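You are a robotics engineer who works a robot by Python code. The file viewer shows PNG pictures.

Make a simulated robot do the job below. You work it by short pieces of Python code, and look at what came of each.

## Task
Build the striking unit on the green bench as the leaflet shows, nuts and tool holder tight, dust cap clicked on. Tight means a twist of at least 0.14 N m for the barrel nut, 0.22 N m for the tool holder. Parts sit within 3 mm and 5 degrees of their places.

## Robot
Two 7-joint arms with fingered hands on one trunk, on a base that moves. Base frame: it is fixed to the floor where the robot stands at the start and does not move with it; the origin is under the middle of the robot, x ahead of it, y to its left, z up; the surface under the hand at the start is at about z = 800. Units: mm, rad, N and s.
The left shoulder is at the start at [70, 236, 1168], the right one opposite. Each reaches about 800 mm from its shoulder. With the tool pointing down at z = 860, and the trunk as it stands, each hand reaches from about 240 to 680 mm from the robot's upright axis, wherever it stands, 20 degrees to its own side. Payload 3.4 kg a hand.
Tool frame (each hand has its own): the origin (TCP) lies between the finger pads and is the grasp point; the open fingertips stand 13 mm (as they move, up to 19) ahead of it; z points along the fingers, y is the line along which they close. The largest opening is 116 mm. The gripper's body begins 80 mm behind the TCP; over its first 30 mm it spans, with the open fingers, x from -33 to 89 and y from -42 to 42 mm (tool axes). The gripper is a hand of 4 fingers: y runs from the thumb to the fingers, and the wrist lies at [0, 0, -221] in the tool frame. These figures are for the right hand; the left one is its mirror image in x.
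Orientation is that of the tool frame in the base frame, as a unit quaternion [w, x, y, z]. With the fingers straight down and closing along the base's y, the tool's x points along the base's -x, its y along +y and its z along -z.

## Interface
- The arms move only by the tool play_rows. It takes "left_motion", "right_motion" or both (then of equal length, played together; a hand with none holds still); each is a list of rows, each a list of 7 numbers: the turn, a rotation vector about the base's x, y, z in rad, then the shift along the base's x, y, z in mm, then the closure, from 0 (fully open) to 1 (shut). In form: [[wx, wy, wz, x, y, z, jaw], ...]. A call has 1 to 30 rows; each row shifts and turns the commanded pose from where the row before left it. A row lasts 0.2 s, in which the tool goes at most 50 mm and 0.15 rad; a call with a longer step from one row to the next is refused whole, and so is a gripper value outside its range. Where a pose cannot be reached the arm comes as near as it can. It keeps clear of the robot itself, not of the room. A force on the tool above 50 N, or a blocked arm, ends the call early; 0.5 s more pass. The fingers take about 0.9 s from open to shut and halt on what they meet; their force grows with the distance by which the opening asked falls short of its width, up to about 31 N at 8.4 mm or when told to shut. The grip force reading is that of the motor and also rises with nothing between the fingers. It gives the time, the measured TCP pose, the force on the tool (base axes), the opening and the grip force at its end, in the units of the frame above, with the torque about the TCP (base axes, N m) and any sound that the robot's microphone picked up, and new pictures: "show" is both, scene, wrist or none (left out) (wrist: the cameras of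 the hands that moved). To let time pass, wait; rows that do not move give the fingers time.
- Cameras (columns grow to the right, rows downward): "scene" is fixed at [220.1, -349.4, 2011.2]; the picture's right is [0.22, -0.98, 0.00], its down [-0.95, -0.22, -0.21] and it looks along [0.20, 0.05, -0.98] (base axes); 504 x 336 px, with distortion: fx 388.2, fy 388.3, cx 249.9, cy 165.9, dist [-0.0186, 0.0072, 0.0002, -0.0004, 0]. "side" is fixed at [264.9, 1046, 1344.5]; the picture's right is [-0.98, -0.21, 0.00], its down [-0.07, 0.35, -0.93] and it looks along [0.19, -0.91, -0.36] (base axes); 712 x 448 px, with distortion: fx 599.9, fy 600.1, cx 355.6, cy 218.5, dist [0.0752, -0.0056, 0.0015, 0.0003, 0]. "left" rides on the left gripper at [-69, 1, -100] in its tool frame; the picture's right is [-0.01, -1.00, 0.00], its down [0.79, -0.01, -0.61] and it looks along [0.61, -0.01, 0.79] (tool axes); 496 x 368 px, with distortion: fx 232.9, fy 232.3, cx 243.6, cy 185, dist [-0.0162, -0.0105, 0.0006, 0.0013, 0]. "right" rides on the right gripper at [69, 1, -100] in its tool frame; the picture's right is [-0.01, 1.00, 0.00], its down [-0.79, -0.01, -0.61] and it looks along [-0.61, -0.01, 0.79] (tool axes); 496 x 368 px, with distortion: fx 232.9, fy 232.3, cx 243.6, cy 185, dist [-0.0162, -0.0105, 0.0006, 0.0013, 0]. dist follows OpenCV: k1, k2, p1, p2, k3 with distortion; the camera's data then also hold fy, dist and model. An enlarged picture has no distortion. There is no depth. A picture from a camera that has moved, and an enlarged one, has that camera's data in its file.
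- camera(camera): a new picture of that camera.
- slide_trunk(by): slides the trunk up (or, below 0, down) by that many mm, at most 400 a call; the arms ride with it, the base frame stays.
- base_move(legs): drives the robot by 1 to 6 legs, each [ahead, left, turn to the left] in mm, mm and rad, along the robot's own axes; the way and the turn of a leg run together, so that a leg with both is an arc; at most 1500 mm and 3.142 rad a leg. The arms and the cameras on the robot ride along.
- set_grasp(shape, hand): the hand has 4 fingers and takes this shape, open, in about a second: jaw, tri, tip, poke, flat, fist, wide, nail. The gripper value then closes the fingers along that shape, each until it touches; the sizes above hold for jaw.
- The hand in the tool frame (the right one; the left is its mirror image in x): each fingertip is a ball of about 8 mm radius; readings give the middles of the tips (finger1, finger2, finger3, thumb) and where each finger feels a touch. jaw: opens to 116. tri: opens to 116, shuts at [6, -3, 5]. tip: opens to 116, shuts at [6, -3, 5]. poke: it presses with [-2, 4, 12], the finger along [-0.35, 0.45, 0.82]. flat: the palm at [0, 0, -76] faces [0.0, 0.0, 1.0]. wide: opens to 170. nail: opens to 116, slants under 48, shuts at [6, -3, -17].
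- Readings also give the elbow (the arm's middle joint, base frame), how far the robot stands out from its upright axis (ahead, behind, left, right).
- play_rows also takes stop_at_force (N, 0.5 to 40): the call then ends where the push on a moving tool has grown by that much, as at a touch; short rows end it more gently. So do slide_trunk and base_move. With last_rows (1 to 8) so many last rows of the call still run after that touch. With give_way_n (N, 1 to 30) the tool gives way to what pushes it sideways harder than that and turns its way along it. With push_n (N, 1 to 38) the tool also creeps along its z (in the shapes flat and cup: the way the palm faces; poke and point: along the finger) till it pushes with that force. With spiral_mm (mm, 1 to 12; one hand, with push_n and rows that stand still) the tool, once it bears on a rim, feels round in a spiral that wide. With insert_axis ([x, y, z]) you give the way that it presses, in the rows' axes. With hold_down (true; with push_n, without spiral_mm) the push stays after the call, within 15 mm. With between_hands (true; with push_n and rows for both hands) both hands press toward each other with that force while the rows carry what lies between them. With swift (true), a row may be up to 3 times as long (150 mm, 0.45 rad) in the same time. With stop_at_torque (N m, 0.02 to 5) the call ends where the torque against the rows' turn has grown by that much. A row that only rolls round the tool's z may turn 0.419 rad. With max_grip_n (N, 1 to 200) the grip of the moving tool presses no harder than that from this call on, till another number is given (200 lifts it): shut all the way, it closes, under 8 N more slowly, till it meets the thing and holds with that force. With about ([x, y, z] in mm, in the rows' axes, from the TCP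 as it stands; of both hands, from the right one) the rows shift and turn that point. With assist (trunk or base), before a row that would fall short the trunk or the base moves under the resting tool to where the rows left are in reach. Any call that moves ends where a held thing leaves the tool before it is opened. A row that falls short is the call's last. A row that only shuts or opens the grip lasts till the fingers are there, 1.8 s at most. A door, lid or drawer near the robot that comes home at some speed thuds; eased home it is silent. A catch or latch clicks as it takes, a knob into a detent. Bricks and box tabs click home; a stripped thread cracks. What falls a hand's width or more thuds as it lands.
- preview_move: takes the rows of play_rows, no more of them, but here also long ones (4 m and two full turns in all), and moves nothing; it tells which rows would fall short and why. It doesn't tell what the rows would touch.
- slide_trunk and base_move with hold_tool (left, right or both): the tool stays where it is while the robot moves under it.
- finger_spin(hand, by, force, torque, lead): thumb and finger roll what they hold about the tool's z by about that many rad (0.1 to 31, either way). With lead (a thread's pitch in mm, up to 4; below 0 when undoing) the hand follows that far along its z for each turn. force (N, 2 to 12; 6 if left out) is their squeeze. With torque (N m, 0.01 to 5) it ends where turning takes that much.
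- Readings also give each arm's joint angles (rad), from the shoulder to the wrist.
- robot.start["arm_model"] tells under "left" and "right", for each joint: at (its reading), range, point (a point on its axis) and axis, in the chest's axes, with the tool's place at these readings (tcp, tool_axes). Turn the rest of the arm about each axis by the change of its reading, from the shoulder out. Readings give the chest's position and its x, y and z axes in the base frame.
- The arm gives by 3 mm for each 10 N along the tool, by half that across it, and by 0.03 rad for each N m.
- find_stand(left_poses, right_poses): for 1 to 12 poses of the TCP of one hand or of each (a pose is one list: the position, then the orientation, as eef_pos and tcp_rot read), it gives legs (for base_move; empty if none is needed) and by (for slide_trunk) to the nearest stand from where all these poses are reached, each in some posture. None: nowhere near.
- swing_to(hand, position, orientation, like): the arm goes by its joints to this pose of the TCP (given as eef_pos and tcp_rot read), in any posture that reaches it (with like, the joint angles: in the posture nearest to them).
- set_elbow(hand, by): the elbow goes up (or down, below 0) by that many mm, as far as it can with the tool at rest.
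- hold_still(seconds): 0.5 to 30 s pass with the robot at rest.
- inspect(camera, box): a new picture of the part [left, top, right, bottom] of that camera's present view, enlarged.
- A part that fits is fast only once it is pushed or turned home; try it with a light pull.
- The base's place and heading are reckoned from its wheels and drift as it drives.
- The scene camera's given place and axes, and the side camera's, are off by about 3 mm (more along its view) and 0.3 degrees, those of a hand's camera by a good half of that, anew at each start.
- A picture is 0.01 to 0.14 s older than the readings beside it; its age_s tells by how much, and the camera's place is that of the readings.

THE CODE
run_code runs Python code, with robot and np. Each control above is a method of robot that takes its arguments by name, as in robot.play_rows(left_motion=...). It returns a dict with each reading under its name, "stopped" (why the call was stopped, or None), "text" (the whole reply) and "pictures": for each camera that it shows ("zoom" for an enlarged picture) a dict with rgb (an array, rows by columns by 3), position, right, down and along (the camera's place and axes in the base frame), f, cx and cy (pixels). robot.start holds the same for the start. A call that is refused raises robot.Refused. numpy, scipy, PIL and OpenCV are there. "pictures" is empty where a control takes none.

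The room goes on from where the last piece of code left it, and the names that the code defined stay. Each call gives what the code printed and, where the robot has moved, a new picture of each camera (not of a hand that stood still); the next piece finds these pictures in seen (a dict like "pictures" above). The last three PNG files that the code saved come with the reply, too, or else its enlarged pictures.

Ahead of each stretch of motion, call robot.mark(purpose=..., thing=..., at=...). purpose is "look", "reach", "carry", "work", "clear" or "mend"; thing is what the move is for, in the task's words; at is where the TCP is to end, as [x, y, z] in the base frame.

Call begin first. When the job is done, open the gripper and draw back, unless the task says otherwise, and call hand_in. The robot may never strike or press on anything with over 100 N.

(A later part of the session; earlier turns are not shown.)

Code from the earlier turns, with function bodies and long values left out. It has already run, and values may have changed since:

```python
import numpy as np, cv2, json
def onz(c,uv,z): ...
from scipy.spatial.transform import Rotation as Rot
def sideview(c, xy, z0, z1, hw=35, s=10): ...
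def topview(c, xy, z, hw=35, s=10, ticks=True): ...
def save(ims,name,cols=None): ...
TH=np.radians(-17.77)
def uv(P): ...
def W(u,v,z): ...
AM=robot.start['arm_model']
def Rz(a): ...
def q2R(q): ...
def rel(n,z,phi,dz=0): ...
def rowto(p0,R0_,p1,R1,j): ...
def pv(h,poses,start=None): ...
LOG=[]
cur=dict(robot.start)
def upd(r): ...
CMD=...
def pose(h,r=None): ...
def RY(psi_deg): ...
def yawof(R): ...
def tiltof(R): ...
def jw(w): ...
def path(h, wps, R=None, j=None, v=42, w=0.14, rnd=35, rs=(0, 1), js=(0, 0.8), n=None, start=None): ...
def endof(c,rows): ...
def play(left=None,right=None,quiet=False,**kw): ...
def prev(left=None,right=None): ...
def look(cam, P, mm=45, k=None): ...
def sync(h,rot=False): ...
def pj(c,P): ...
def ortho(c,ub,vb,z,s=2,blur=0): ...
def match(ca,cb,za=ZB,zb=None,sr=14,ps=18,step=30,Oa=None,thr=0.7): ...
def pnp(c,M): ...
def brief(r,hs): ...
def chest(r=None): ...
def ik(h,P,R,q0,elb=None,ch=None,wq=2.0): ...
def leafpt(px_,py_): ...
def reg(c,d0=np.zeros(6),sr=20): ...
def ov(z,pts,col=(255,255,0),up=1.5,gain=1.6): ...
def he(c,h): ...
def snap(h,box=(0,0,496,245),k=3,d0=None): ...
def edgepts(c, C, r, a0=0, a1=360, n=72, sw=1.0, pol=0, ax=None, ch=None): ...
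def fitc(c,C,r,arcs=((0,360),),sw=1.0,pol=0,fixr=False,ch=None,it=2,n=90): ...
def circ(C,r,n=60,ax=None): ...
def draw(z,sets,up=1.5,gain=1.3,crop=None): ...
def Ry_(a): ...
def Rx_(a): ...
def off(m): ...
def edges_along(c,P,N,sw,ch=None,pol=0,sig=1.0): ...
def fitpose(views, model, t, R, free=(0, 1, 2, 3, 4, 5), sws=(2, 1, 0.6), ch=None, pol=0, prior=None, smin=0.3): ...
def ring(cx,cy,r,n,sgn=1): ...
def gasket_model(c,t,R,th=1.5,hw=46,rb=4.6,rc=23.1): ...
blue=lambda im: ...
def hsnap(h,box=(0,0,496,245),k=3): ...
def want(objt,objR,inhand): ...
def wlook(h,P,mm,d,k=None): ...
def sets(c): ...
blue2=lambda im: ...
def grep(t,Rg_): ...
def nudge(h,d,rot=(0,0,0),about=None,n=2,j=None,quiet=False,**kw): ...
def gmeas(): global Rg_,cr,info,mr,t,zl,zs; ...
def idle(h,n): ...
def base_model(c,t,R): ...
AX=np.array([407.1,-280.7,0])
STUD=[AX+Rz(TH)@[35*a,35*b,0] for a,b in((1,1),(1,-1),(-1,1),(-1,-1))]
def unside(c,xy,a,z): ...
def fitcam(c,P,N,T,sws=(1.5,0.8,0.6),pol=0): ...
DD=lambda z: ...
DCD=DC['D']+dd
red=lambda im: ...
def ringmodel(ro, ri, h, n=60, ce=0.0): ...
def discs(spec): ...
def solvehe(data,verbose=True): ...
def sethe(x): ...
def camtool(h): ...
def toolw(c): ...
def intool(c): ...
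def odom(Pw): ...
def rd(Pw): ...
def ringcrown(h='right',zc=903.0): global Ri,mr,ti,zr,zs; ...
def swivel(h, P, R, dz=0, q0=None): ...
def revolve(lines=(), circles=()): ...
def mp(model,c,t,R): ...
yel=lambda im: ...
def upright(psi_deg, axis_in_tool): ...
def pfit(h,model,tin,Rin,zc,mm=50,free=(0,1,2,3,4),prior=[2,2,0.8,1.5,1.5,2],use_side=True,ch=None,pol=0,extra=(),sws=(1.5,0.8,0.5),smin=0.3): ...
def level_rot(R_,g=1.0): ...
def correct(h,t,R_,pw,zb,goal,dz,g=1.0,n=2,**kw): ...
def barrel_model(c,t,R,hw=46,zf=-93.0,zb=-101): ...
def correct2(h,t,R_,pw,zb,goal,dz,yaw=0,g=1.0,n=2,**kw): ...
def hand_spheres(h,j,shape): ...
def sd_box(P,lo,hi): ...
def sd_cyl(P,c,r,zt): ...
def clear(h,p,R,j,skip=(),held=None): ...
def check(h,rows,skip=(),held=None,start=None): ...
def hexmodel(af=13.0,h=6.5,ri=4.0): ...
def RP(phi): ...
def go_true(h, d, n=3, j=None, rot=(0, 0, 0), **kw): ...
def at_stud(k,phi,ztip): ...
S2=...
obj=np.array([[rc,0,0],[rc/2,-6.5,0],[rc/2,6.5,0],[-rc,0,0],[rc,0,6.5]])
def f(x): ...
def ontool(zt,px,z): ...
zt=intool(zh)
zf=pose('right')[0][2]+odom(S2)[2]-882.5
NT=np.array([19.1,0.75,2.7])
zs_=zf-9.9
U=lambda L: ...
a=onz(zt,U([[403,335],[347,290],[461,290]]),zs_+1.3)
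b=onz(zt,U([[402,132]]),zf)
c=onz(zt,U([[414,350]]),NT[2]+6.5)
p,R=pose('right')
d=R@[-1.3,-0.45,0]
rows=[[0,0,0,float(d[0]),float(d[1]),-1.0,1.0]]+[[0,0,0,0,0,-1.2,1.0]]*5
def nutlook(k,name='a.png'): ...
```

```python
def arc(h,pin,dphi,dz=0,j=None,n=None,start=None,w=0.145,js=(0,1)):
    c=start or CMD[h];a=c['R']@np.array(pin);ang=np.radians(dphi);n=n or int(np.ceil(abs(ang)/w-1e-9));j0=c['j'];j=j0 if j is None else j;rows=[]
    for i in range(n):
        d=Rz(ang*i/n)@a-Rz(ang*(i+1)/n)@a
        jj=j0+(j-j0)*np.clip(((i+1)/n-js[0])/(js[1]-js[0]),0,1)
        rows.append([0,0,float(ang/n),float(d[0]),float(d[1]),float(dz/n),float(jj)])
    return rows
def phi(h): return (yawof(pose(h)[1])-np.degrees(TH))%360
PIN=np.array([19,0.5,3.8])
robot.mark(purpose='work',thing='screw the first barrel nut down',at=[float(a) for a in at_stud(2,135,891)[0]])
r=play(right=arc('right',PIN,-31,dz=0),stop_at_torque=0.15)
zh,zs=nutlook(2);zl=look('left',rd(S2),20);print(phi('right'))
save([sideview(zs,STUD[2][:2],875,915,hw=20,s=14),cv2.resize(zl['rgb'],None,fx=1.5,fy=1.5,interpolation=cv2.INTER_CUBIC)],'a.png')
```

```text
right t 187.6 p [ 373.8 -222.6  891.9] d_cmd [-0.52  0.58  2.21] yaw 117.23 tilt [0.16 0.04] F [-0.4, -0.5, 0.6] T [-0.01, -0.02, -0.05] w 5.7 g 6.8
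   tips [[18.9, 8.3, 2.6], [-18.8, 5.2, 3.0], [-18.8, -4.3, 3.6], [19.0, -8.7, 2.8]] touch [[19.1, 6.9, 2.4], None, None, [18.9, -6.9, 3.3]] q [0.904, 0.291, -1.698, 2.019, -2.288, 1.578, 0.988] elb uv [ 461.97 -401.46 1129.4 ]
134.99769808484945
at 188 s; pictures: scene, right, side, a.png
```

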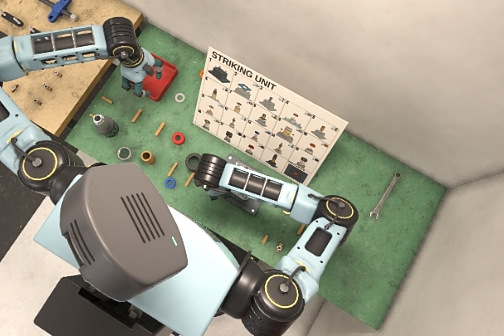

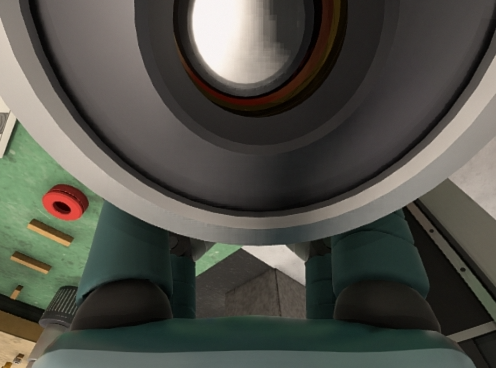

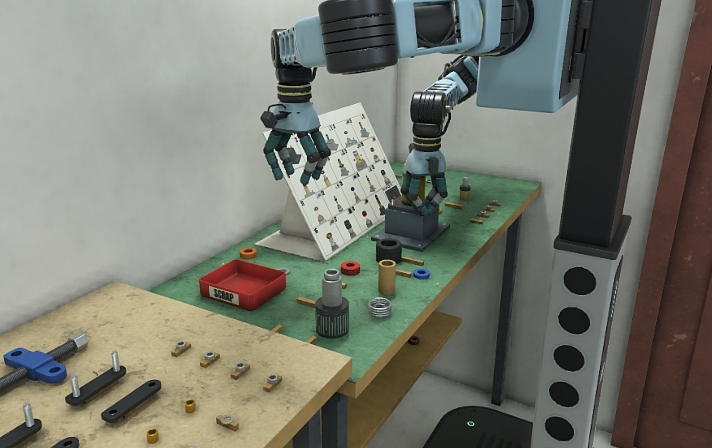

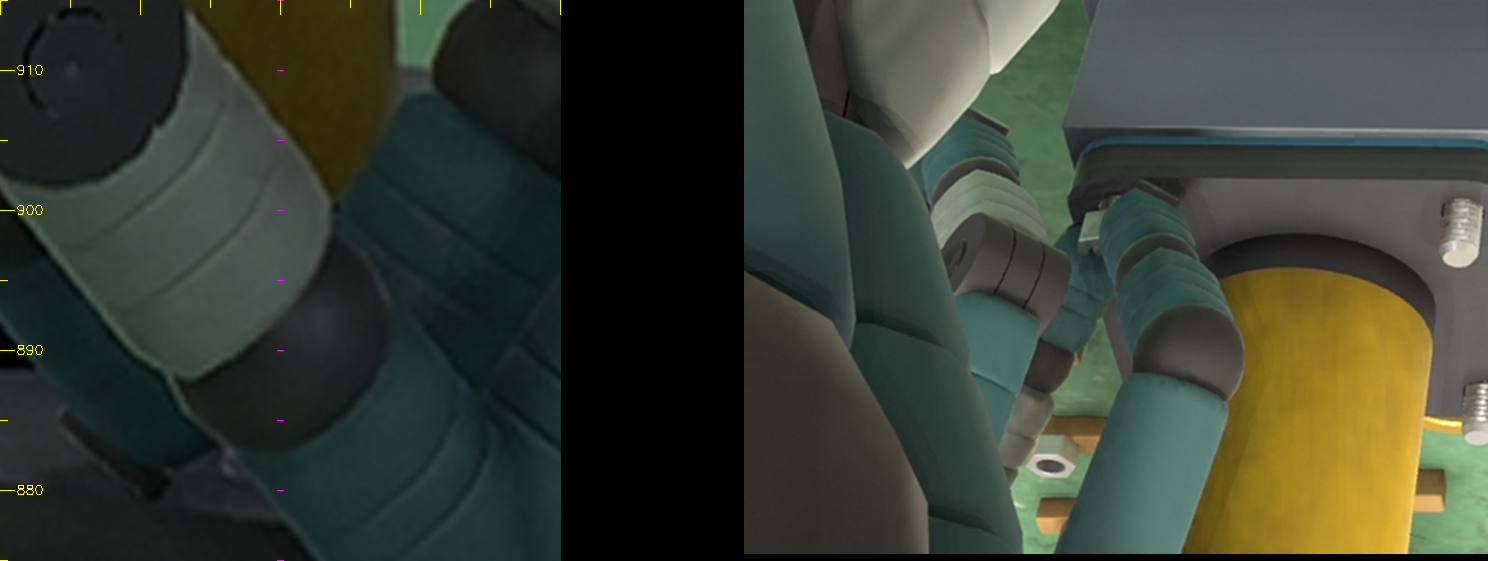

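```python
p_b,R_b=pose('right')
r=upd(robot.finger_spin(hand='right',by=0.3,force=6));brief(r,['right']);print(phi('right'),uv(pose('right')[0]-p_b))
zs=wlook('side',STUD[2]+[0,0,893],25,DCD);zl=look('left',rd(S2),20)
save([sideview(zs,STUD[2][:2],865,925,hw=30,s=9),cv2.resize(zl['rgb'],None,fx=1.5,fy=1.5,interpolation=cv2.INTER_CUBIC)],'a.png')
```

```text
left_mean force: [0.02, -0.02, 0.12]
right_mean force: [1.81, 0.74, 0.23]
fingers rolled: 0.297
strokes: 1
right t 193.3 p [ 375.  -221.6  894.7] d_cmd [0.68 1.58 5.01] yaw 99.98 tilt [-0.01  0.16] F [1.7, 0.8, -1.3] T [-0.01, -0.04, 0.05] w 12.1 g 0.1
   tips [[19.2, 10.7, 3.9], [-18.8, 11.9, 4.2], [-18.5, -11.8, 4.1], [19.4, -15.9, 5.2]] touch [None, None, None, [18.6, -12.1, 5.6]] q [0.845, 0.298, -1.646, 2.023, -2.323, 1.618, 1.25] elb uv [ 452.59 -402.37 1120.  ]
117.74810441000659 [0.84 1.32 2.8 ]
at 193 s; pictures: scene, right, side, a.png
```

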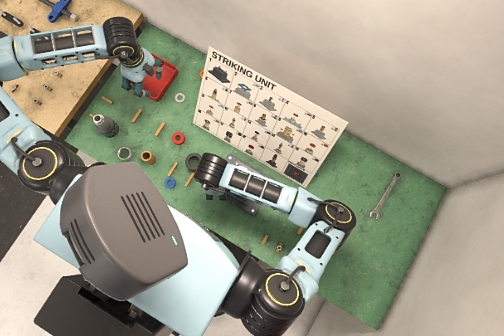

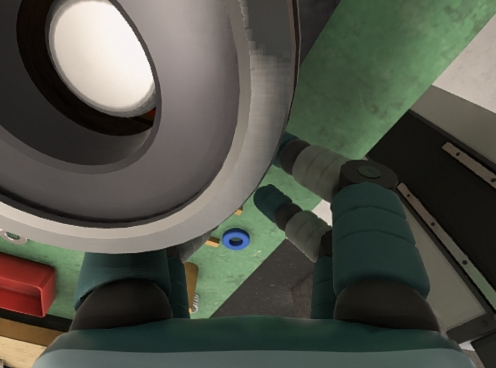

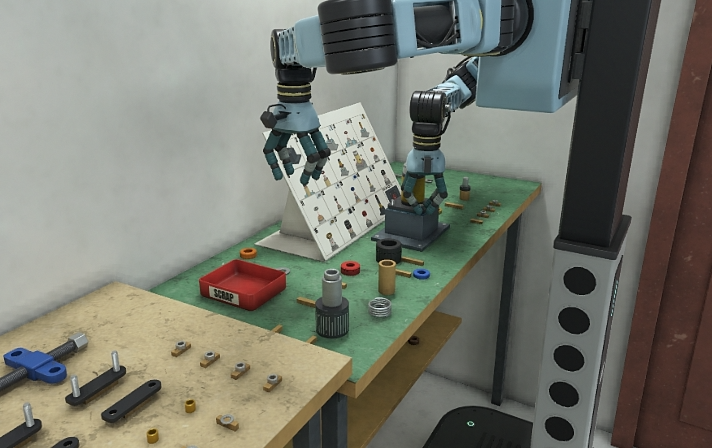

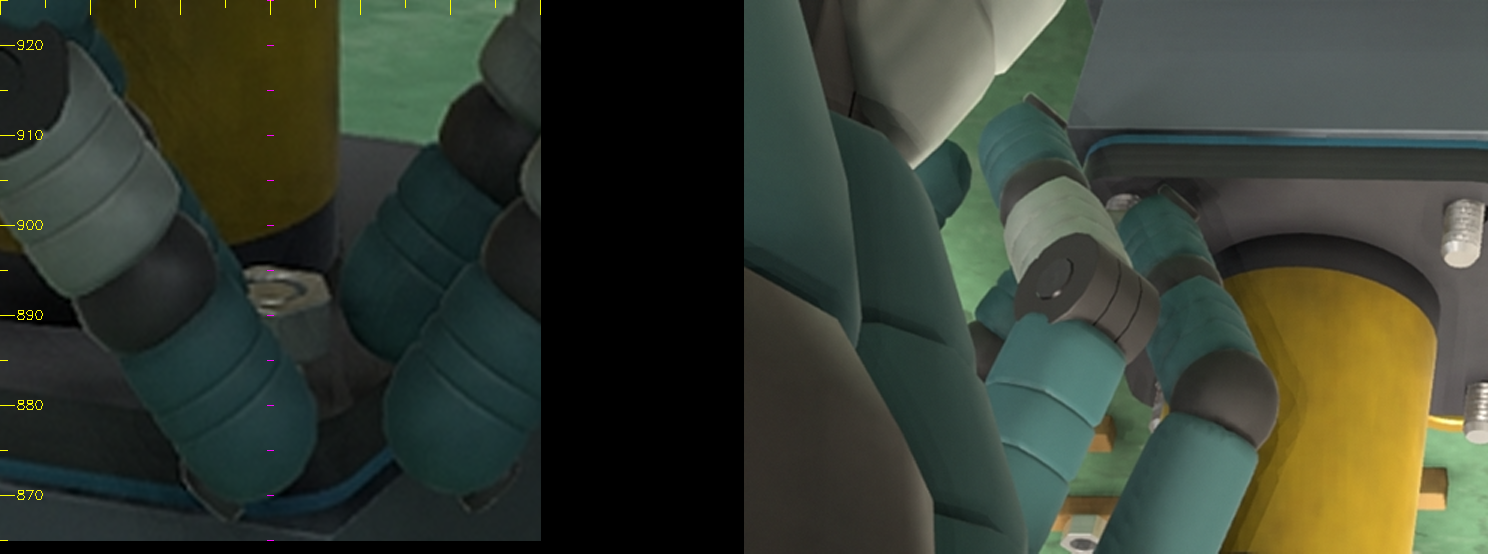

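```python
p,R=pose('right')
CMD['right']['p']=p.copy();CMD['right']['R']=Rz(np.radians(-17.2))@CMD['right']['R'];CMD['right']['j']=jw(12)
PV={2:np.array([367.0,-229.2,0])+RP(166)@[19,0.5,0]}   # stud axis in reading coordinates
def pose_at(k,ph,z): 
    R=RP(ph);q=PV[k]-R@[19,0.5,0];q[2]=z;return q,R
def phic(h): return (yawof(CMD[h]['R'])-np.degrees(TH))%360
ph0=phic('right');q,_=pose_at(2,ph0,893.8);print(ph0,q-p)
rows=[[0,0,0]+[float(a) for a in (q-p)*0.5]+[jw(22)]]*2
rows+=arc('right',PIN,166-ph0,start=endof(CMD['right'],rows))
check('right',rows,skip=('studs','base'))
r=play(right=rows)
zh,zs=nutlook(2)
```

```text
117.8 [ 5.07  0.77 -0.9 ]
right 8 rows; nearest [('tower', (6.0, 8)), ('sleeve', (65.0, 2)), ('bench', (80.9, 8)), ('leaflet', (127.6, 2))] wrist dist 347 360
right t 195.5 p [ 366.9 -230.5  894.1] d_cmd [-0.1 -1.3  0.3] yaw 148.20 tilt [0.14 0.08] F [-0.2, 0.0, 0.2] T [0.03, -0.01, 0.01] w 22.9 g 0.1
   tips [[19.4, 18.7, 4.3], [-19.9, 19.0, 4.1], [-18.5, -19.4, 3.9], [18.7, -20.2, 4.8]] touch None q [1.012, 0.307, -1.794, 2.061, -2.231, 1.504, 0.517] elb uv [ 479.23 -404.23 1147.8 ]
at 196 s; pictures: scene, right, side, a.png
```

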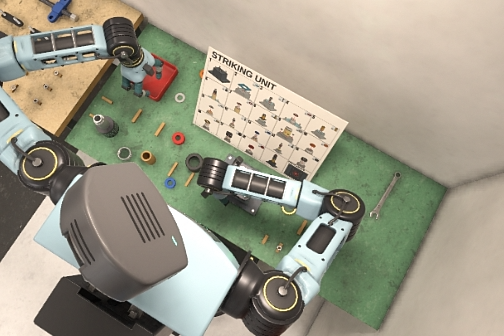

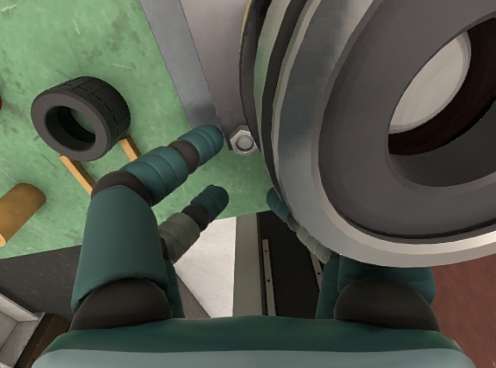

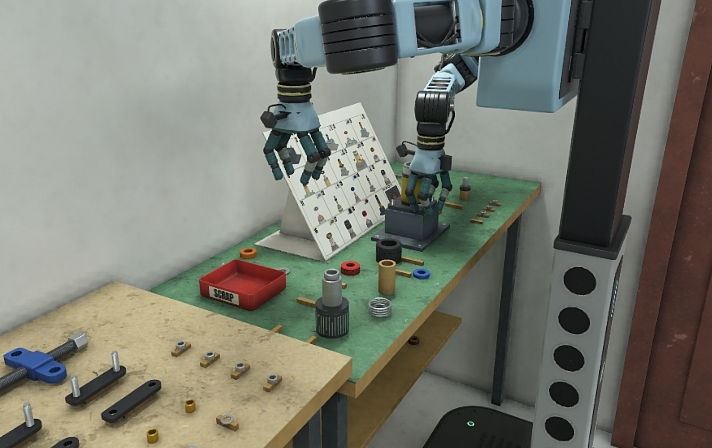

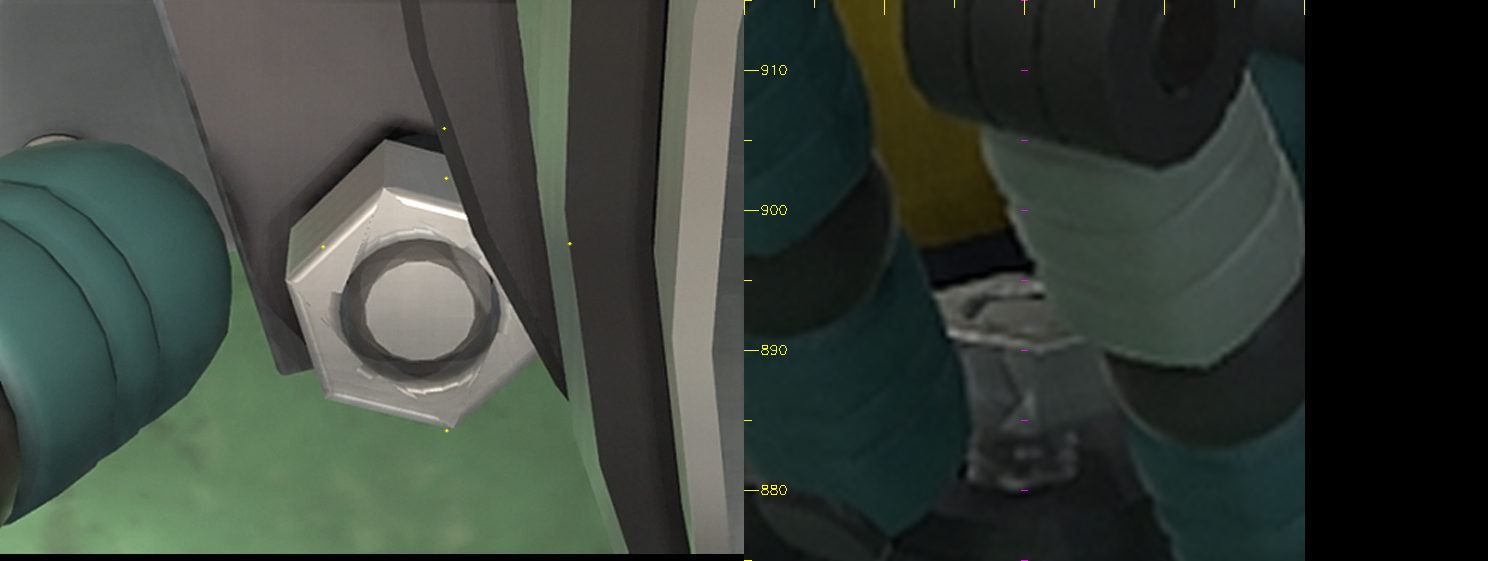

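```python
def tnut(r,h='right'):
    p,R=pose(h,r);F=np.array(r[h+'_wrist_force']);T=np.array(r[h+'_wrist_torque']);return float(T[2]-np.cross(R@PIN/1000,F)[2])
def fwd(ang=60,dz=0,grip=8,tq=0.15,w=0.149,pre=None):
    rows=(pre or [])+[[0,0,0,0,0,0,1.0]];rows+=arc('right',PIN,-ang,dz=dz,start=endof(CMD['right'],rows),w=w)
    r=play(right=rows,quiet=True,max_grip_n=grip,stop_at_torque=tq)
    tp=r['right_fingertips']
    print('t',r['clock'],'phi %.1f'%phi('right'),'z',r['right_eef_pos'][2],'F',r['right_wrist_force'],'Tn %.3f'%tnut(r),'g',r['right_grasp_force'],'tips',tp[0],tp[3],r['stopped'] or '', [l for l in r['text'].split('\n') if 'sound' in l or 'heard' in l])
    return r
def back(ang=60,dz=0,op=21):
    rows=[[0,0,0,0,0,0,jw(op)]];rows+=arc('right',PIN,ang,dz=dz,start=endof(CMD['right'],rows),w=0.149)
    r=play(right=rows,quiet=True)
    if r['stopped']: print('back',r['stopped'])
    return r
def nutfit(k,z=None,name='a.png'):
    S=STUD[k]+[0,0,891];zh=look('right',rd(S),14);zt=intool(zh);zs=wlook('side',S,25,DCD)
    zz=pose('right')[0][2]+2.35-(z or 892.7);best=None
    Rb=np.diag([1.,-1,-1])
    for a in(0,15,30,45):
        for dy in(-1,1):
            t,R_,info=fitpose([zt],hexmodel(ri=0),[19,dy,zz],Rz(np.radians(a))@Rb,free=(0,1,5),sws=(1.5,0.8,0.5))
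            if best is None or info['inl']*info['n']>best[2]['inl']*best[2]['n']: best=(t,R_,info)
    t,R_,info=best;ang=(np.degrees(np.arctan2(R_[1,0],R_[0,0]))-30+30)%60-30
    print('nut in tool',t,'ang',round(ang,1),info)
    save([draw(zt,[mp(hexmodel(ri=0),zt,t,R_)]),sideview(zs,STUD[k][:2],875,905,hw=20,s=16)],name);return t,ang,zt
for i in range(3):
    r=fwd(dz=-0.4)
    if r['stopped']: break
    r=back()
t,ang,zt=nutfit(2,892)
```

```text
t 198.6 phi 106.0 z 894.0 F [-1.2, 0.6, 0.1] Tn 0.013 g 8.1 tips [18.8, 8.4, 4.0] [18.8, -9.5, 3.9]  []
t 205.0 phi 106.2 z 894.4 F [1.7, -0.5, 8.5] Tn -0.003 g 7.8 tips [18.8, 8.8, 4.4] [19.1, -9.1, 5.1]  []
t 211.9 phi 105.7 z 893.3 F [-2.3, 0.4, 1.4] Tn -0.026 g 7.7 tips [19.3, 6.8, 3.4] [17.9, -10.7, 3.1]  []
nut in tool [19.27 -0.59  1.05] ang 8.6 {'n': 26, 'med': 1.2, 'inl': 0.46}
at 215 s; pictures: scene, right, side, a.png
```

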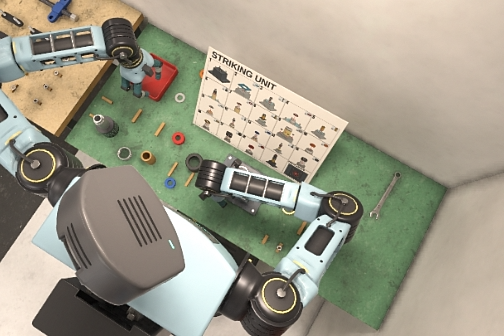

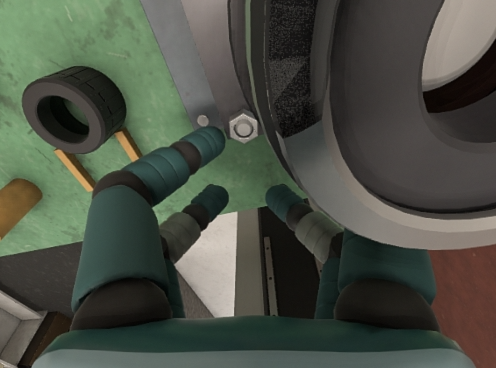

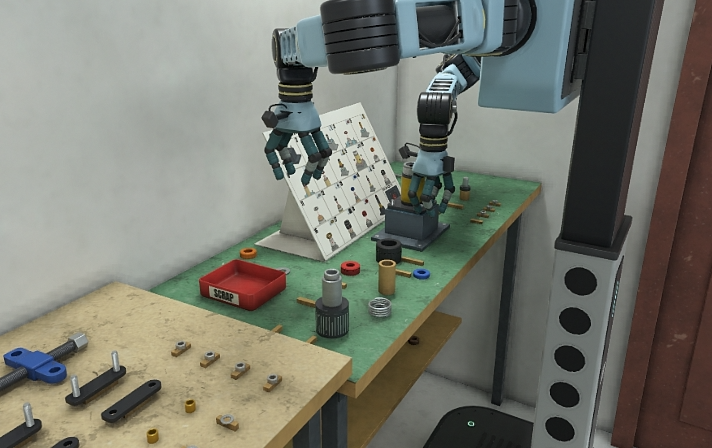

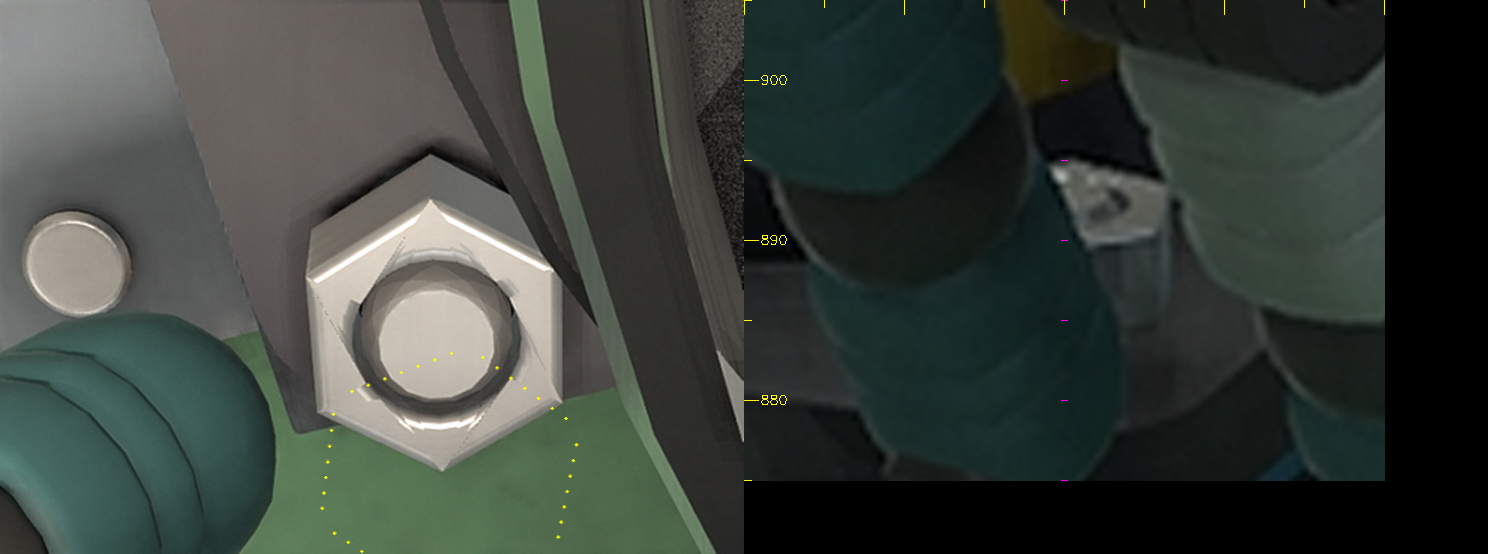

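```python
for r in LOG[-7:]:
    p,R=pose('right',r);print(r['clock'],p,'pin',uv(p+R@[19,0.5,0]-PV[2]),'tilt',tiltof(R),'yaw %.1f'%yawof(R),r['right_wrist_force'],r['right_wrist_torque'],r['right_joint angles'],uv(r['right_elbow']),r['chest'] if 'chest' in r else '',r['stopped'])
print(CMD['right']['p']);print(LOG[-1]['text'])
```

```text
195.5 [ 366.9 -230.5  894.1] pin [  0.3   -1.28 894.12] tilt [0.14 0.08] yaw 148.2 [-0.2, 0.0, 0.2] [0.03, -0.01, 0.01] [1.012, 0.307, -1.794, 2.061, -2.231, 1.504, 0.517] [ 479.23 -404.23 1147.8 ]  None
198.6 [ 381.9 -222.3  894. ] pin [ -1.48  -2.2  894.  ] tilt [-0.16  0.  ] yaw 88.2 [-1.2, 0.6, 0.1] [0.02, -0.02, -0.01] [0.808, 0.288, -1.6, 1.991, -2.337, 1.639, 1.41] [ 449.06 -399.19 1115.1 ]  None
201.9 [ 358.6 -227.   892.1] pin [ -8.7   -0.56 891.81] tilt [-0.68  0.55] yaw 148.0 [-14.2, 7.1, 1.1] [-0.03, -0.01, -0.34] [1.005, 0.311, -1.794, 2.063, -2.218, 1.494, 0.517] [ 473.43 -405.77 1151.  ]  None
205.0 [ 384.2 -221.7  894.4] pin [  0.61  -0.91 894.48] tilt [ 0.24 -0.25] yaw 88.5 [1.7, -0.5, 8.5] [-0.18, 0.0, 0.03] [0.812, 0.286, -1.604, 1.995, -2.346, 1.646, 1.412] [ 449.86 -398.41 1113.6 ]  None
208.9 [ 359.3 -226.3  892.6] pin [ -8.22   0.4  892.42] tilt [-0.35  0.46] yaw 148.2 [-15.8, 9.5, 2.5] [0.17, 0.49, -0.47] [1.005, 0.307, -1.798, 2.065, -2.227, 1.496, 0.522] [ 475.4 -404.4 1150. ]  None
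211.9 [ 382.5 -222.1  893.3] pin [ -1.07  -1.86 893.43] tilt [ 0.07 -0.41] yaw 87.9 [-2.3, 0.4, 1.4] [-0.03, 0.03, -0.07] [0.81, 0.281, -1.604, 1.984, -2.342, 1.648, 1.417] [ 446.66 -401.22 1113.7 ]  None
215.1 [ 357.8 -226.4  890.7] pin [ -9.66  -0.3  890.53] tilt [-0.38  0.35] yaw 147.7 [-18.5, 10.5, 5.9] [0.57, 1.47, -0.84] [1.002, 0.304, -1.798, 2.056, -2.229, 1.496, 0.527] [ 474.21 -406.57 1149.1 ]  None
[ 367.  -229.2  892.6]
clock: 215.1
left_eef_pos: [588.8, 19.9, 1029.9]
left_tcp_rot: [0.001, -0.592, 0.806, -0.001]
left_wrist_force: [-0.1, -0.4, -0.4]
left_wrist_torque: [0.0, 0.0, -0.01]
left_width: 41.7
left_grasp_force: 0.0
left_shape: tri
left_fingertips: [[-18.7, 29.0, 4.8], [19.2, 29.5, 5.9], [18.7, -28.4, 3.5], [-18.7, -27.9, 4.1]]
left_joint angles: [1.524, 1.407, -1.691, 2.176, -1.676, 1.438, 0.778]
left_elbow: [421.2, 270.0, 1295.2]
right_eef_pos: [357.8, -226.4, 890.7]
right_tcp_rot: [-0.002, 0.961, -0.278, -0.004]
right_wrist_force: [-18.5, 10.5, 5.9]
right_wrist_torque: [0.57, 1.47, -0.84]
right_width: 21.4
right_grasp_force: 0.1
right_shape: tip
right_fingertips: [[19.5, 19.8, 3.8], [-19.0, 17.9, 4.7], [-18.7, -18.9, 4.6], [18.2, -19.3, 4.5]]
right_joint angles: [1.002, 0.304, -1.798, 2.056, -2.229, 1.496, 0.527]
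right_elbow: [327.5, -531.9, 1149.1]
right joints allow a turn about the tool's z of: [2.967, -3.84]
trunk travel left (down, up): [-807.0, 133.0]
robot x, y, heading: [136.6, -165.8, -0.305]
stands out: [439.0, 263.0, 569.0, 351.0]
chest position: [135.9, -162.8, 1300.5]
chest axes: [[0.9536, -0.3011, 0.0013], [0.3011, 0.9536, -0.0018], [-0.0008, 0.0021, 1.0]]
at 215 s; pictures: none, as the robot has not moved
```

```python
P=AX+[0,0,965]
z1=wlook('side',P+W(-20,20,0),75,DCD,k=4.5);z2=look('left',rd(P),60,k=3);z3=look('scene',P,80,k=5)
save([cv2.resize(z1['rgb'],None,fx=1.35,fy=1.35,interpolation=cv2.INTER_CUBIC),cv2.resize(z2['rgb'],None,fx=1.6,fy=1.6,interpolation=cv2.INTER_CUBIC),cv2.resize(z3['rgb'],None,fx=1.6,fy=1.6,interpolation=cv2.INTER_CUBIC)],'a.png',2)
```

```text
at 215 s; pictures: a.png
```

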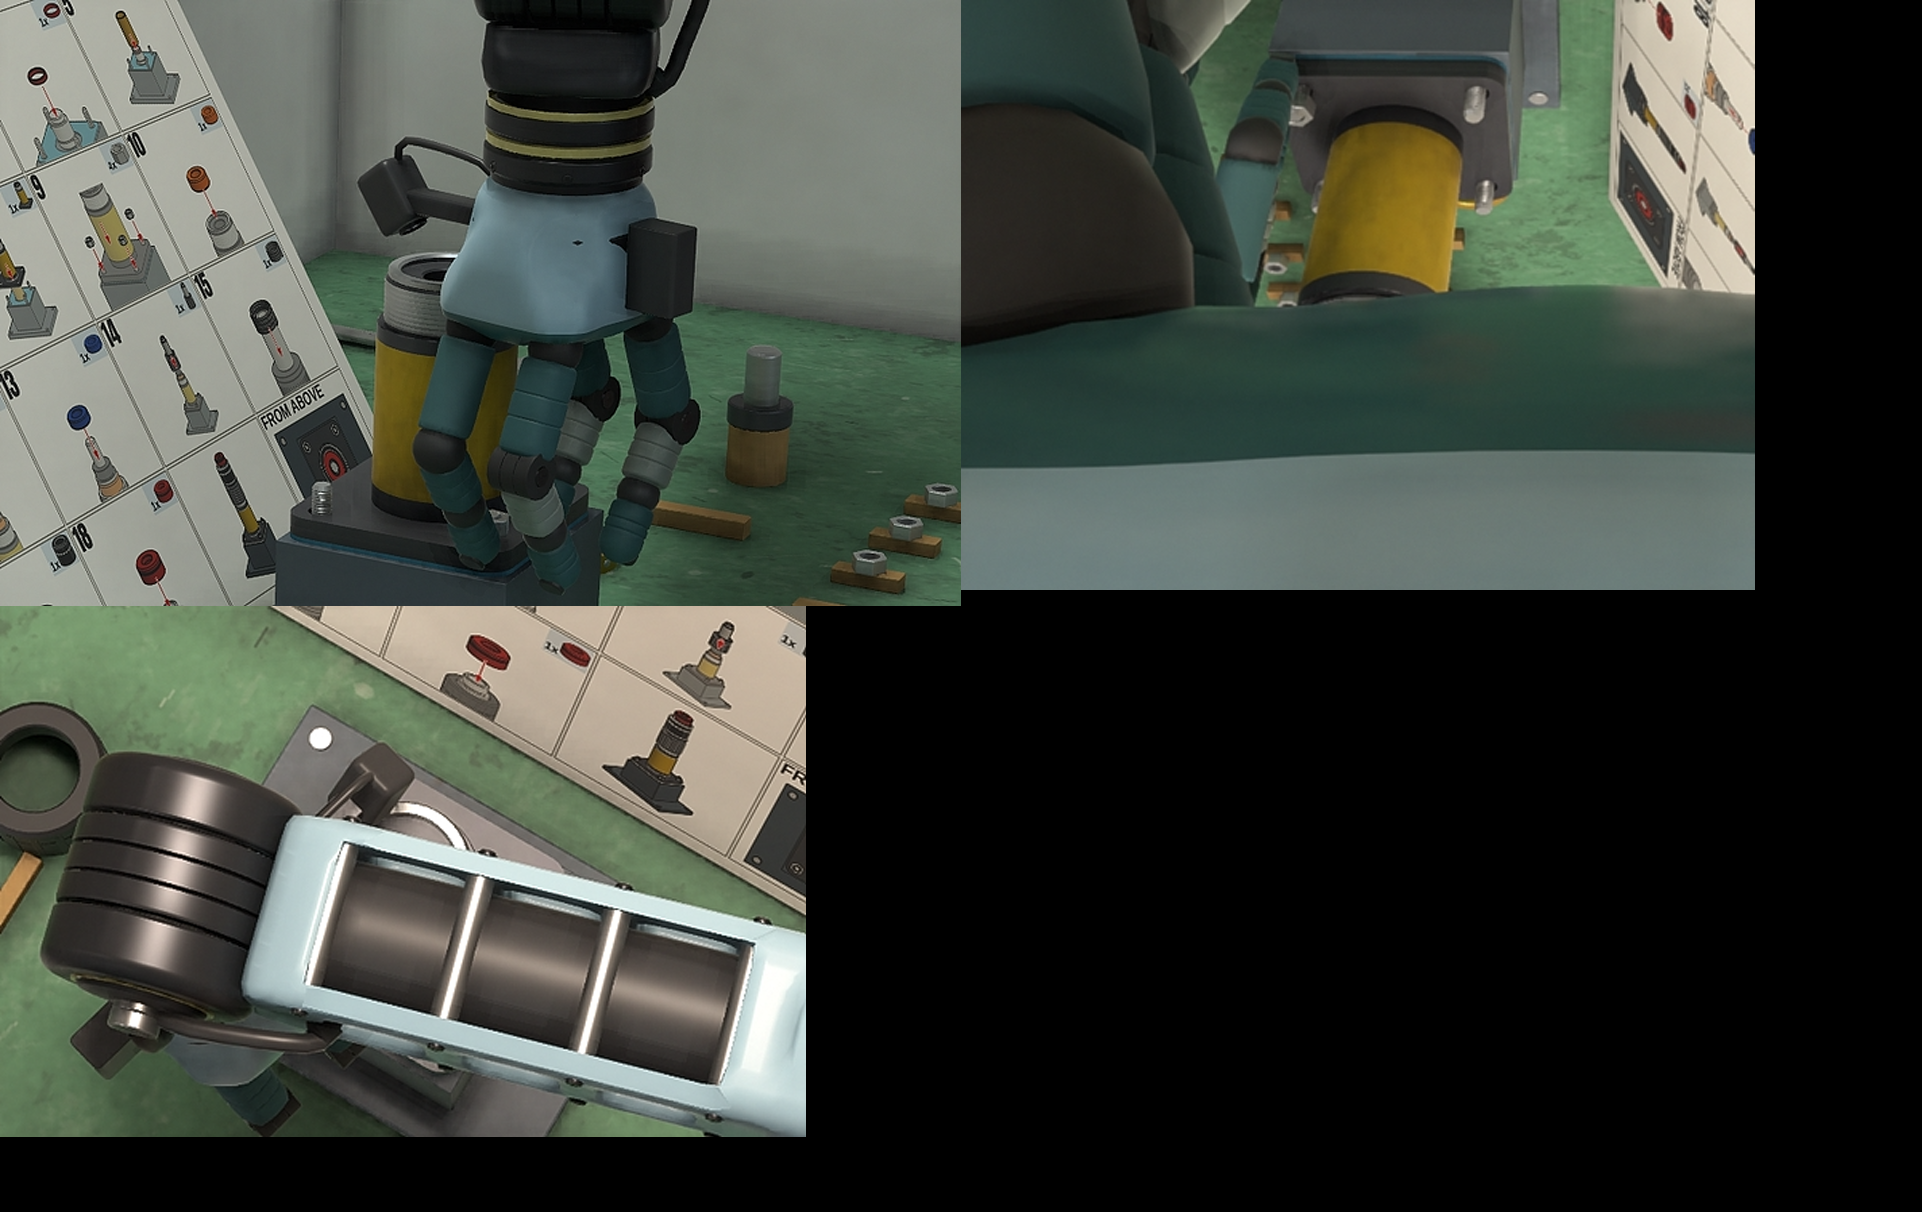

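```python
robot.mark(purpose='mend',thing='free the fingernail from the flange edge',at=[367.,-229.2,896.5])
j=CMD['right']['j']
rows=[[0,0,0,-8.5,2.6,1.0,j],[0,0,0,0,0,3.0,j],[0,0,0,4,-1.2,0,j],[0,0,0,4.5,-1.4,0,j]]
r=play(right=rows+[[0,0,0,0,0,0,j]]*0)
t,ang,zt=nutfit(2,892.1)
```

```text
right t 216.3 p [ 367.5 -230.1  895.5] d_cmd [ 0.5 -0.9 -1.1] yaw 148.20 tilt [0.14 0.08] F [-0.2, -0.5, 0.5] T [0.01, 0.03, 0.03] w 21.2 g 0.1
   tips [[18.9, 19.1, 4.0], [-19.0, 17.9, 4.7], [-18.7, -18.9, 4.6], [18.2, -19.3, 4.5]] touch None q [1.012, 0.309, -1.791, 2.066, -2.227, 1.504, 0.52] elb uv [ 473.28 -407.6  1150.2 ]
nut in tool [18.91 -0.35  5.75] ang -1.3 {'n': 26, 'med': 0.14, 'inl': 0.85}
at 216 s; pictures: scene, right, side, a.png
```

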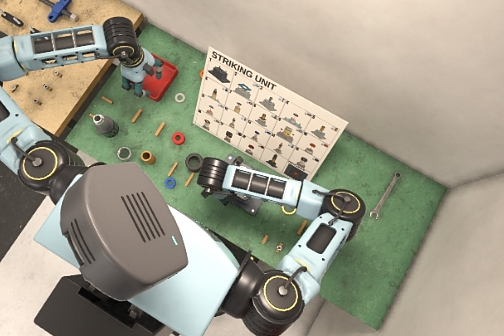

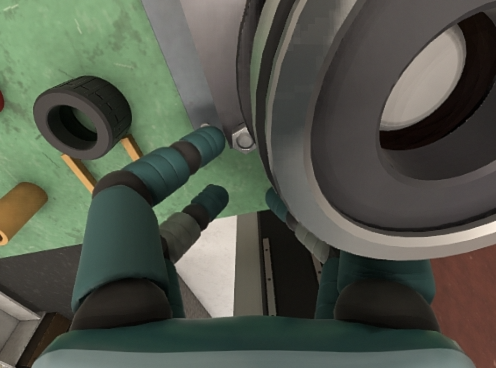

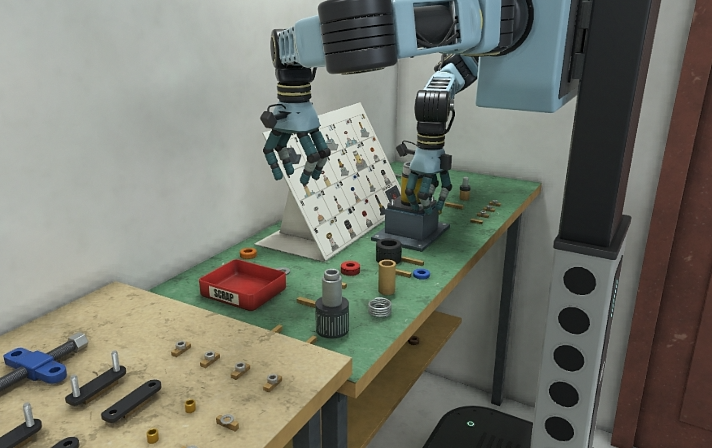

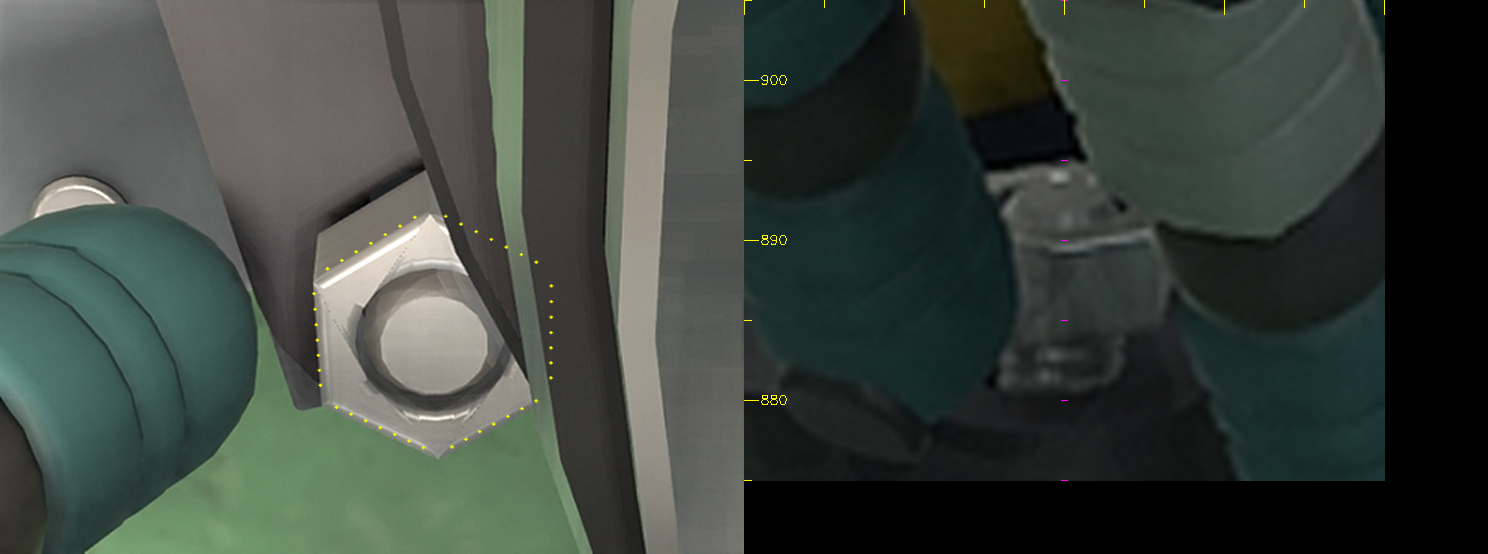

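```python
robot.mark(purpose='work',thing='screw the first barrel nut down',at=[float(a) for a in pose_at(2,136,893.5)[0]])
def fwd(ang=60,z=893.4,grip=8,tq=0.15,w=0.1496,still=0,pr=True):
    dz=z-CMD['right']['p'][2]
    rows=[[0,0,0,0,0,float(dz),jw(15)],[0,0,0,0,0,0,1.0]];rows+=arc('right',PIN,-ang,start=endof(CMD['right'],rows),w=w)+[[0,0,0,0,0,0,1.0]]*still
    r=play(right=rows,quiet=True,max_grip_n=grip,stop_at_torque=tq)
    tp=r['right_fingertips']
    if pr: print('t',r['clock'],'phi %.1f'%phi('right'),'z',r['right_eef_pos'][2],'F',r['right_wrist_force'],'Tn %.3f'%tnut(r),'g',r['right_grasp_force'],'tips',tp[0],tp[3],r['stopped'] or '', [l for l in r['text'].split('\n') if 'sound' in l or 'heard' in l])
    return r
def back(to,z=896.3,op=21):
    dz=z-CMD['right']['p'][2];ang=(to-phic('right')+180)%360-180
    rows=[[0,0,0,0,0,float(dz),jw(op)]];rows+=arc('right',PIN,ang,start=endof(CMD['right'],rows),w=0.1496)
    r=play(right=rows,quiet=True)
    F=np.linalg.norm(r['right_wrist_force'])
    if r['stopped'] or F>2.5: print('back',r['stopped'],r['right_wrist_force']);return None
    return r
def nutpic(k):
    S=STUD[k]+[0,0,891];zh=look('right',rd(S),14);zt=intool(zh);zz=pose('right')[0][2]+2.35-891
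    im=topview(zt,[19,0],zz,hw=11,s=14,ticks=False)[:,::-1].copy()
    zs=wlook('side',S,25,DCD);return np.vstack([im,sideview(zs,STUD[k][:2],878,898,hw=11,s=14)])
ims=[]
for i in range(5):
    r=fwd(grip=6.0)
    if r['stopped']: break
    if not back(166): break
    ims.append(nutpic(2))
save(ims,'a.png')
```

```text
t 219.8 phi 105.7 z 891.8 F [-0.4, -0.3, 4.0] Tn 0.007 g 6.5 tips [19.2, 8.6, 4.2] [18.5, -9.1, 4.4]  []
t 225.3 phi 106.0 z 895.0 F [3.2, 0.5, 1.5] Tn -0.010 g 6.2 tips [18.9, 8.8, 4.5] [18.1, -9.1, 4.7]  []
t 231.2 phi 105.8 z 892.8 F [-0.1, 0.3, 0.4] Tn 0.022 g 6.3 tips [19.0, 9.1, 2.8] [19.0, -10.1, 3.5]  []
t 236.5 phi 106.0 z 893.8 F [0.3, 0.0, 13.8] Tn 0.074 g 5.5 tips [19.1, 9.2, 2.4] [18.5, -9.2, 4.8]  []
t 241.4 phi 106.1 z 899.1 F [2.9, 0.3, 22.1] Tn 0.005 g 6.1 tips [18.7, 5.9, 2.8] [19.7, -7.0, 2.7]  []
at 244 s; pictures: scene, side, a.png
```

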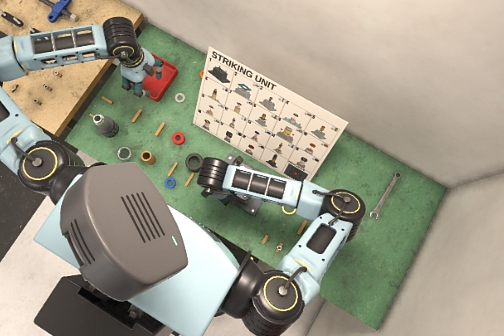

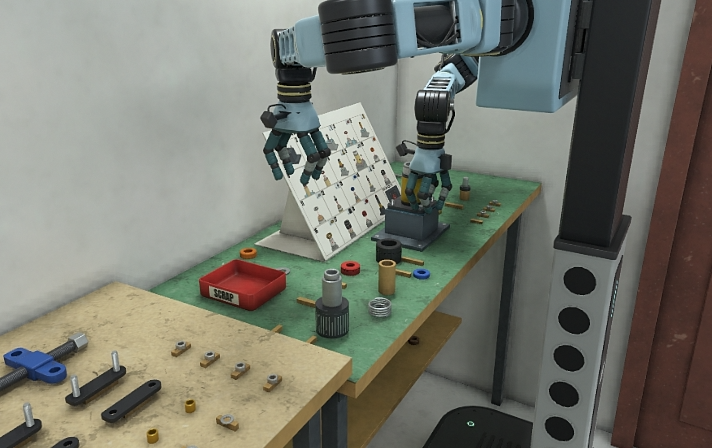

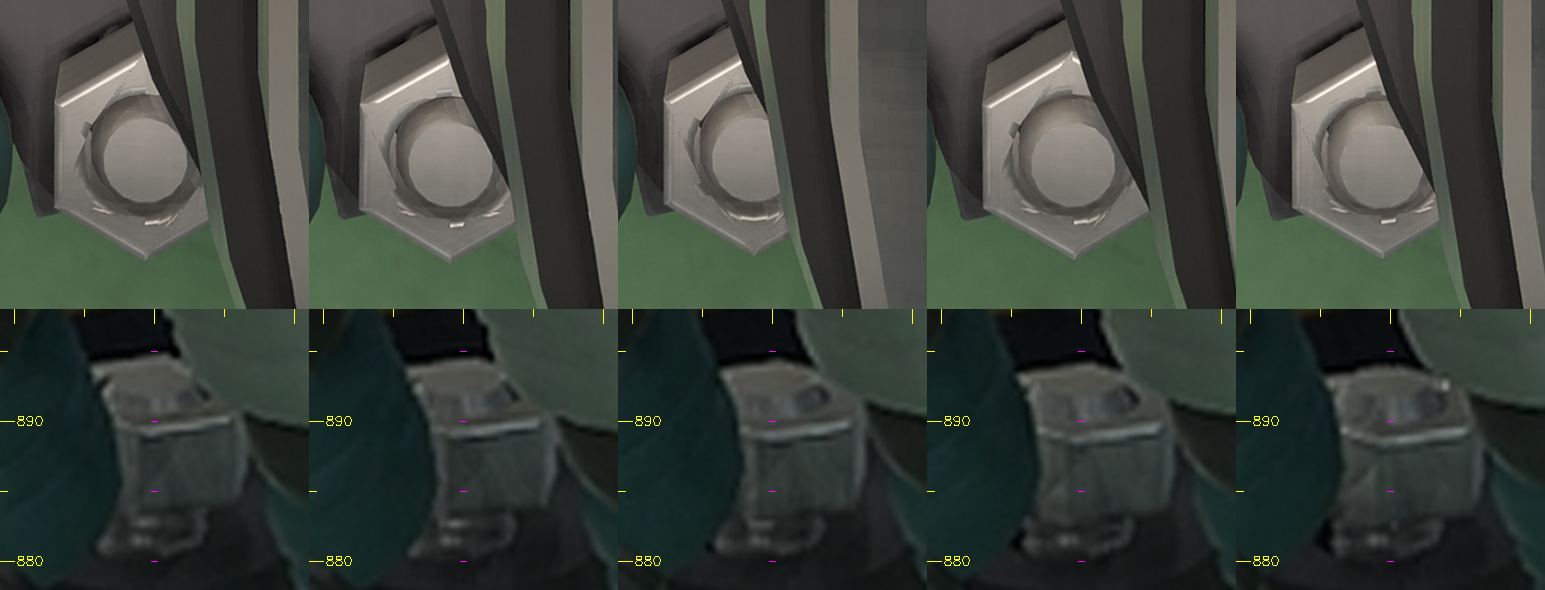

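```python
def RL(ph,al): return RP(ph)@Rot.from_rotvec([0,np.radians(al),0]).as_matrix()
NPIN=np.array([19,0.3,-8.])
def npose(k,ph,al,zn):
    # reading pose that puts the front nails round stud k at true height zn
    R=RL(ph,al);q=PV[k].copy();q[2]=zn-2.35;return q-R@NPIN,R
for k in range(4):
    if k!=2: PV[k]=rd(STUD[k]+[0,0,890])+(PV[2]-rd(STUD[2]+[0,0,890]))*[1,1,0]
print(PV[2]-rd(STUD[2]+[0,0,890]))
sh_=cur['right_shape'];cur['right_shape']='nail'
for k,c0 in((2,135),(1,315),(3,225),(0,45)):
    for al,zn in((10,890),(15,885.5),(20,885.5),(25,885.5)):
        out=[]
        for dphi in(-45,-31,0,31,45):
            q,R=npose(k,c0+dphi,al,zn);c=clear('right',q,R,jw(22),('base','studs'));kk=min(c,key=c.get);cp,cR=chest();sh=cp+cR@np.array(AM['right']['point'][1])
            out.append((dphi,kk[:4],round(c[kk],1),round(np.linalg.norm(q-221*R[:,2]-sh))))
        print(k,al,out)
cur['right_shape']=sh_
```

```text
[  -0.52   -0.06 -887.63]
2 10 [(-45, 'towe', 1.9, 404), (-31, 'towe', 9.0, 397), (0, 'towe', 10.4, 376), (31, 'towe', 9.5, 351), (45, 'towe', 2.6, 341)]
2 15 [(-45, 'towe', 3.6, 423), (-31, 'towe', 9.1, 413), (0, 'towe', 9.1, 386), (31, 'towe', 9.1, 354), (45, 'towe', 4.3, 341)]
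2 20 [(-45, 'towe', 4.9, 439), (-31, 'towe', 10.6, 428), (0, 'towe', 11.7, 395), (31, 'towe', 11.1, 357), (45, 'towe', 5.5, 340)]
2 25 [(-45, 'towe', 6.0, 456), (-31, 'towe', 11.3, 443), (0, 'towe', 16.3, 406), (31, 'towe', 11.8, 361), (45, 'towe', 6.7, 342)]
1 10 [(-45, 'towe', 2.3, 348), (-31, 'towe', 9.2, 359), (0, 'towe', 10.3, 384), (31, 'towe', 8.7, 404), (45, 'towe', 1.6, 411)]
1 15 [(-45, 'towe', 3.9, 350), (-31, 'towe', 9.0, 363), (0, 'towe', 9.0, 395), (31, 'towe', 9.0, 421), (45, 'towe', 3.3, 429)]
1 20 [(-45, 'towe', 5.1, 350), (-31, 'towe', 10.7, 367), (0, 'towe', 11.6, 405), (31, 'towe', 10.3, 437), (45, 'towe', 4.7, 446)]
1 25 [(-45, 'towe', 6.3, 352), (-31, 'towe', 11.4, 372), (0, 'towe', 16.1, 417), (31, 'towe', 11.1, 453), (45, 'towe', 5.8, 464)]
3 10 [(-45, 'towe', 2.6, 297), (-31, 'towe', 9.6, 290), (0, 'towe', 10.4, 285), (31, 'towe', 9.4, 293), (45, 'towe', 2.4, 301)]
3 15 [(-45, 'towe', 4.3, 297), (-31, 'towe', 9.1, 288), (0, 'towe', 9.1, 281), (31, 'towe', 9.1, 292), (45, 'towe', 4.0, 302)]
3 20 [(-45, 'towe', 5.5, 296), (-31, 'towe', 11.2, 285), (0, 'towe', 11.8, 276), (31, 'towe', 11.1, 290), (45, 'towe', 5.4, 302)]
3 25 [(-45, 'towe', 6.7, 298), (-31, 'towe', 11.9, 285), (0, 'towe', 16.5, 274), (31, 'towe', 11.8, 291), (45, 'towe', 6.6, 305)]
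0 10 [(-45, 'towe', 1.6, 444), (-31, 'towe', 8.6, 450), (0, 'towe', 10.3, 455), (31, 'towe', 8.8, 448), (45, 'towe', 1.9, 441)]
0 15 [(-45, 'towe', 3.3, 461), (-31, 'towe', 9.0, 469), (0, 'towe', 9.0, 476), (31, 'towe', 9.0, 467), (45, 'towe', 3.5, 458)]
0 20 [(-45, 'towe', 4.5, 477), (-31, 'towe', 10.1, 486), (0, 'towe', 11.5, 494), (31, 'towe', 10.3, 483), (45, 'towe', 4.8, 473)]
0 25 [(-45, 'towe', 5.6, 493), (-31, 'towe', 10.8, 504), (0, 'towe', 15.9, 513), (31, 'towe', 11.0, 501), (45, 'towe', 5.9, 489)]
at 244 s; pictures: none, as the robot has not moved
```

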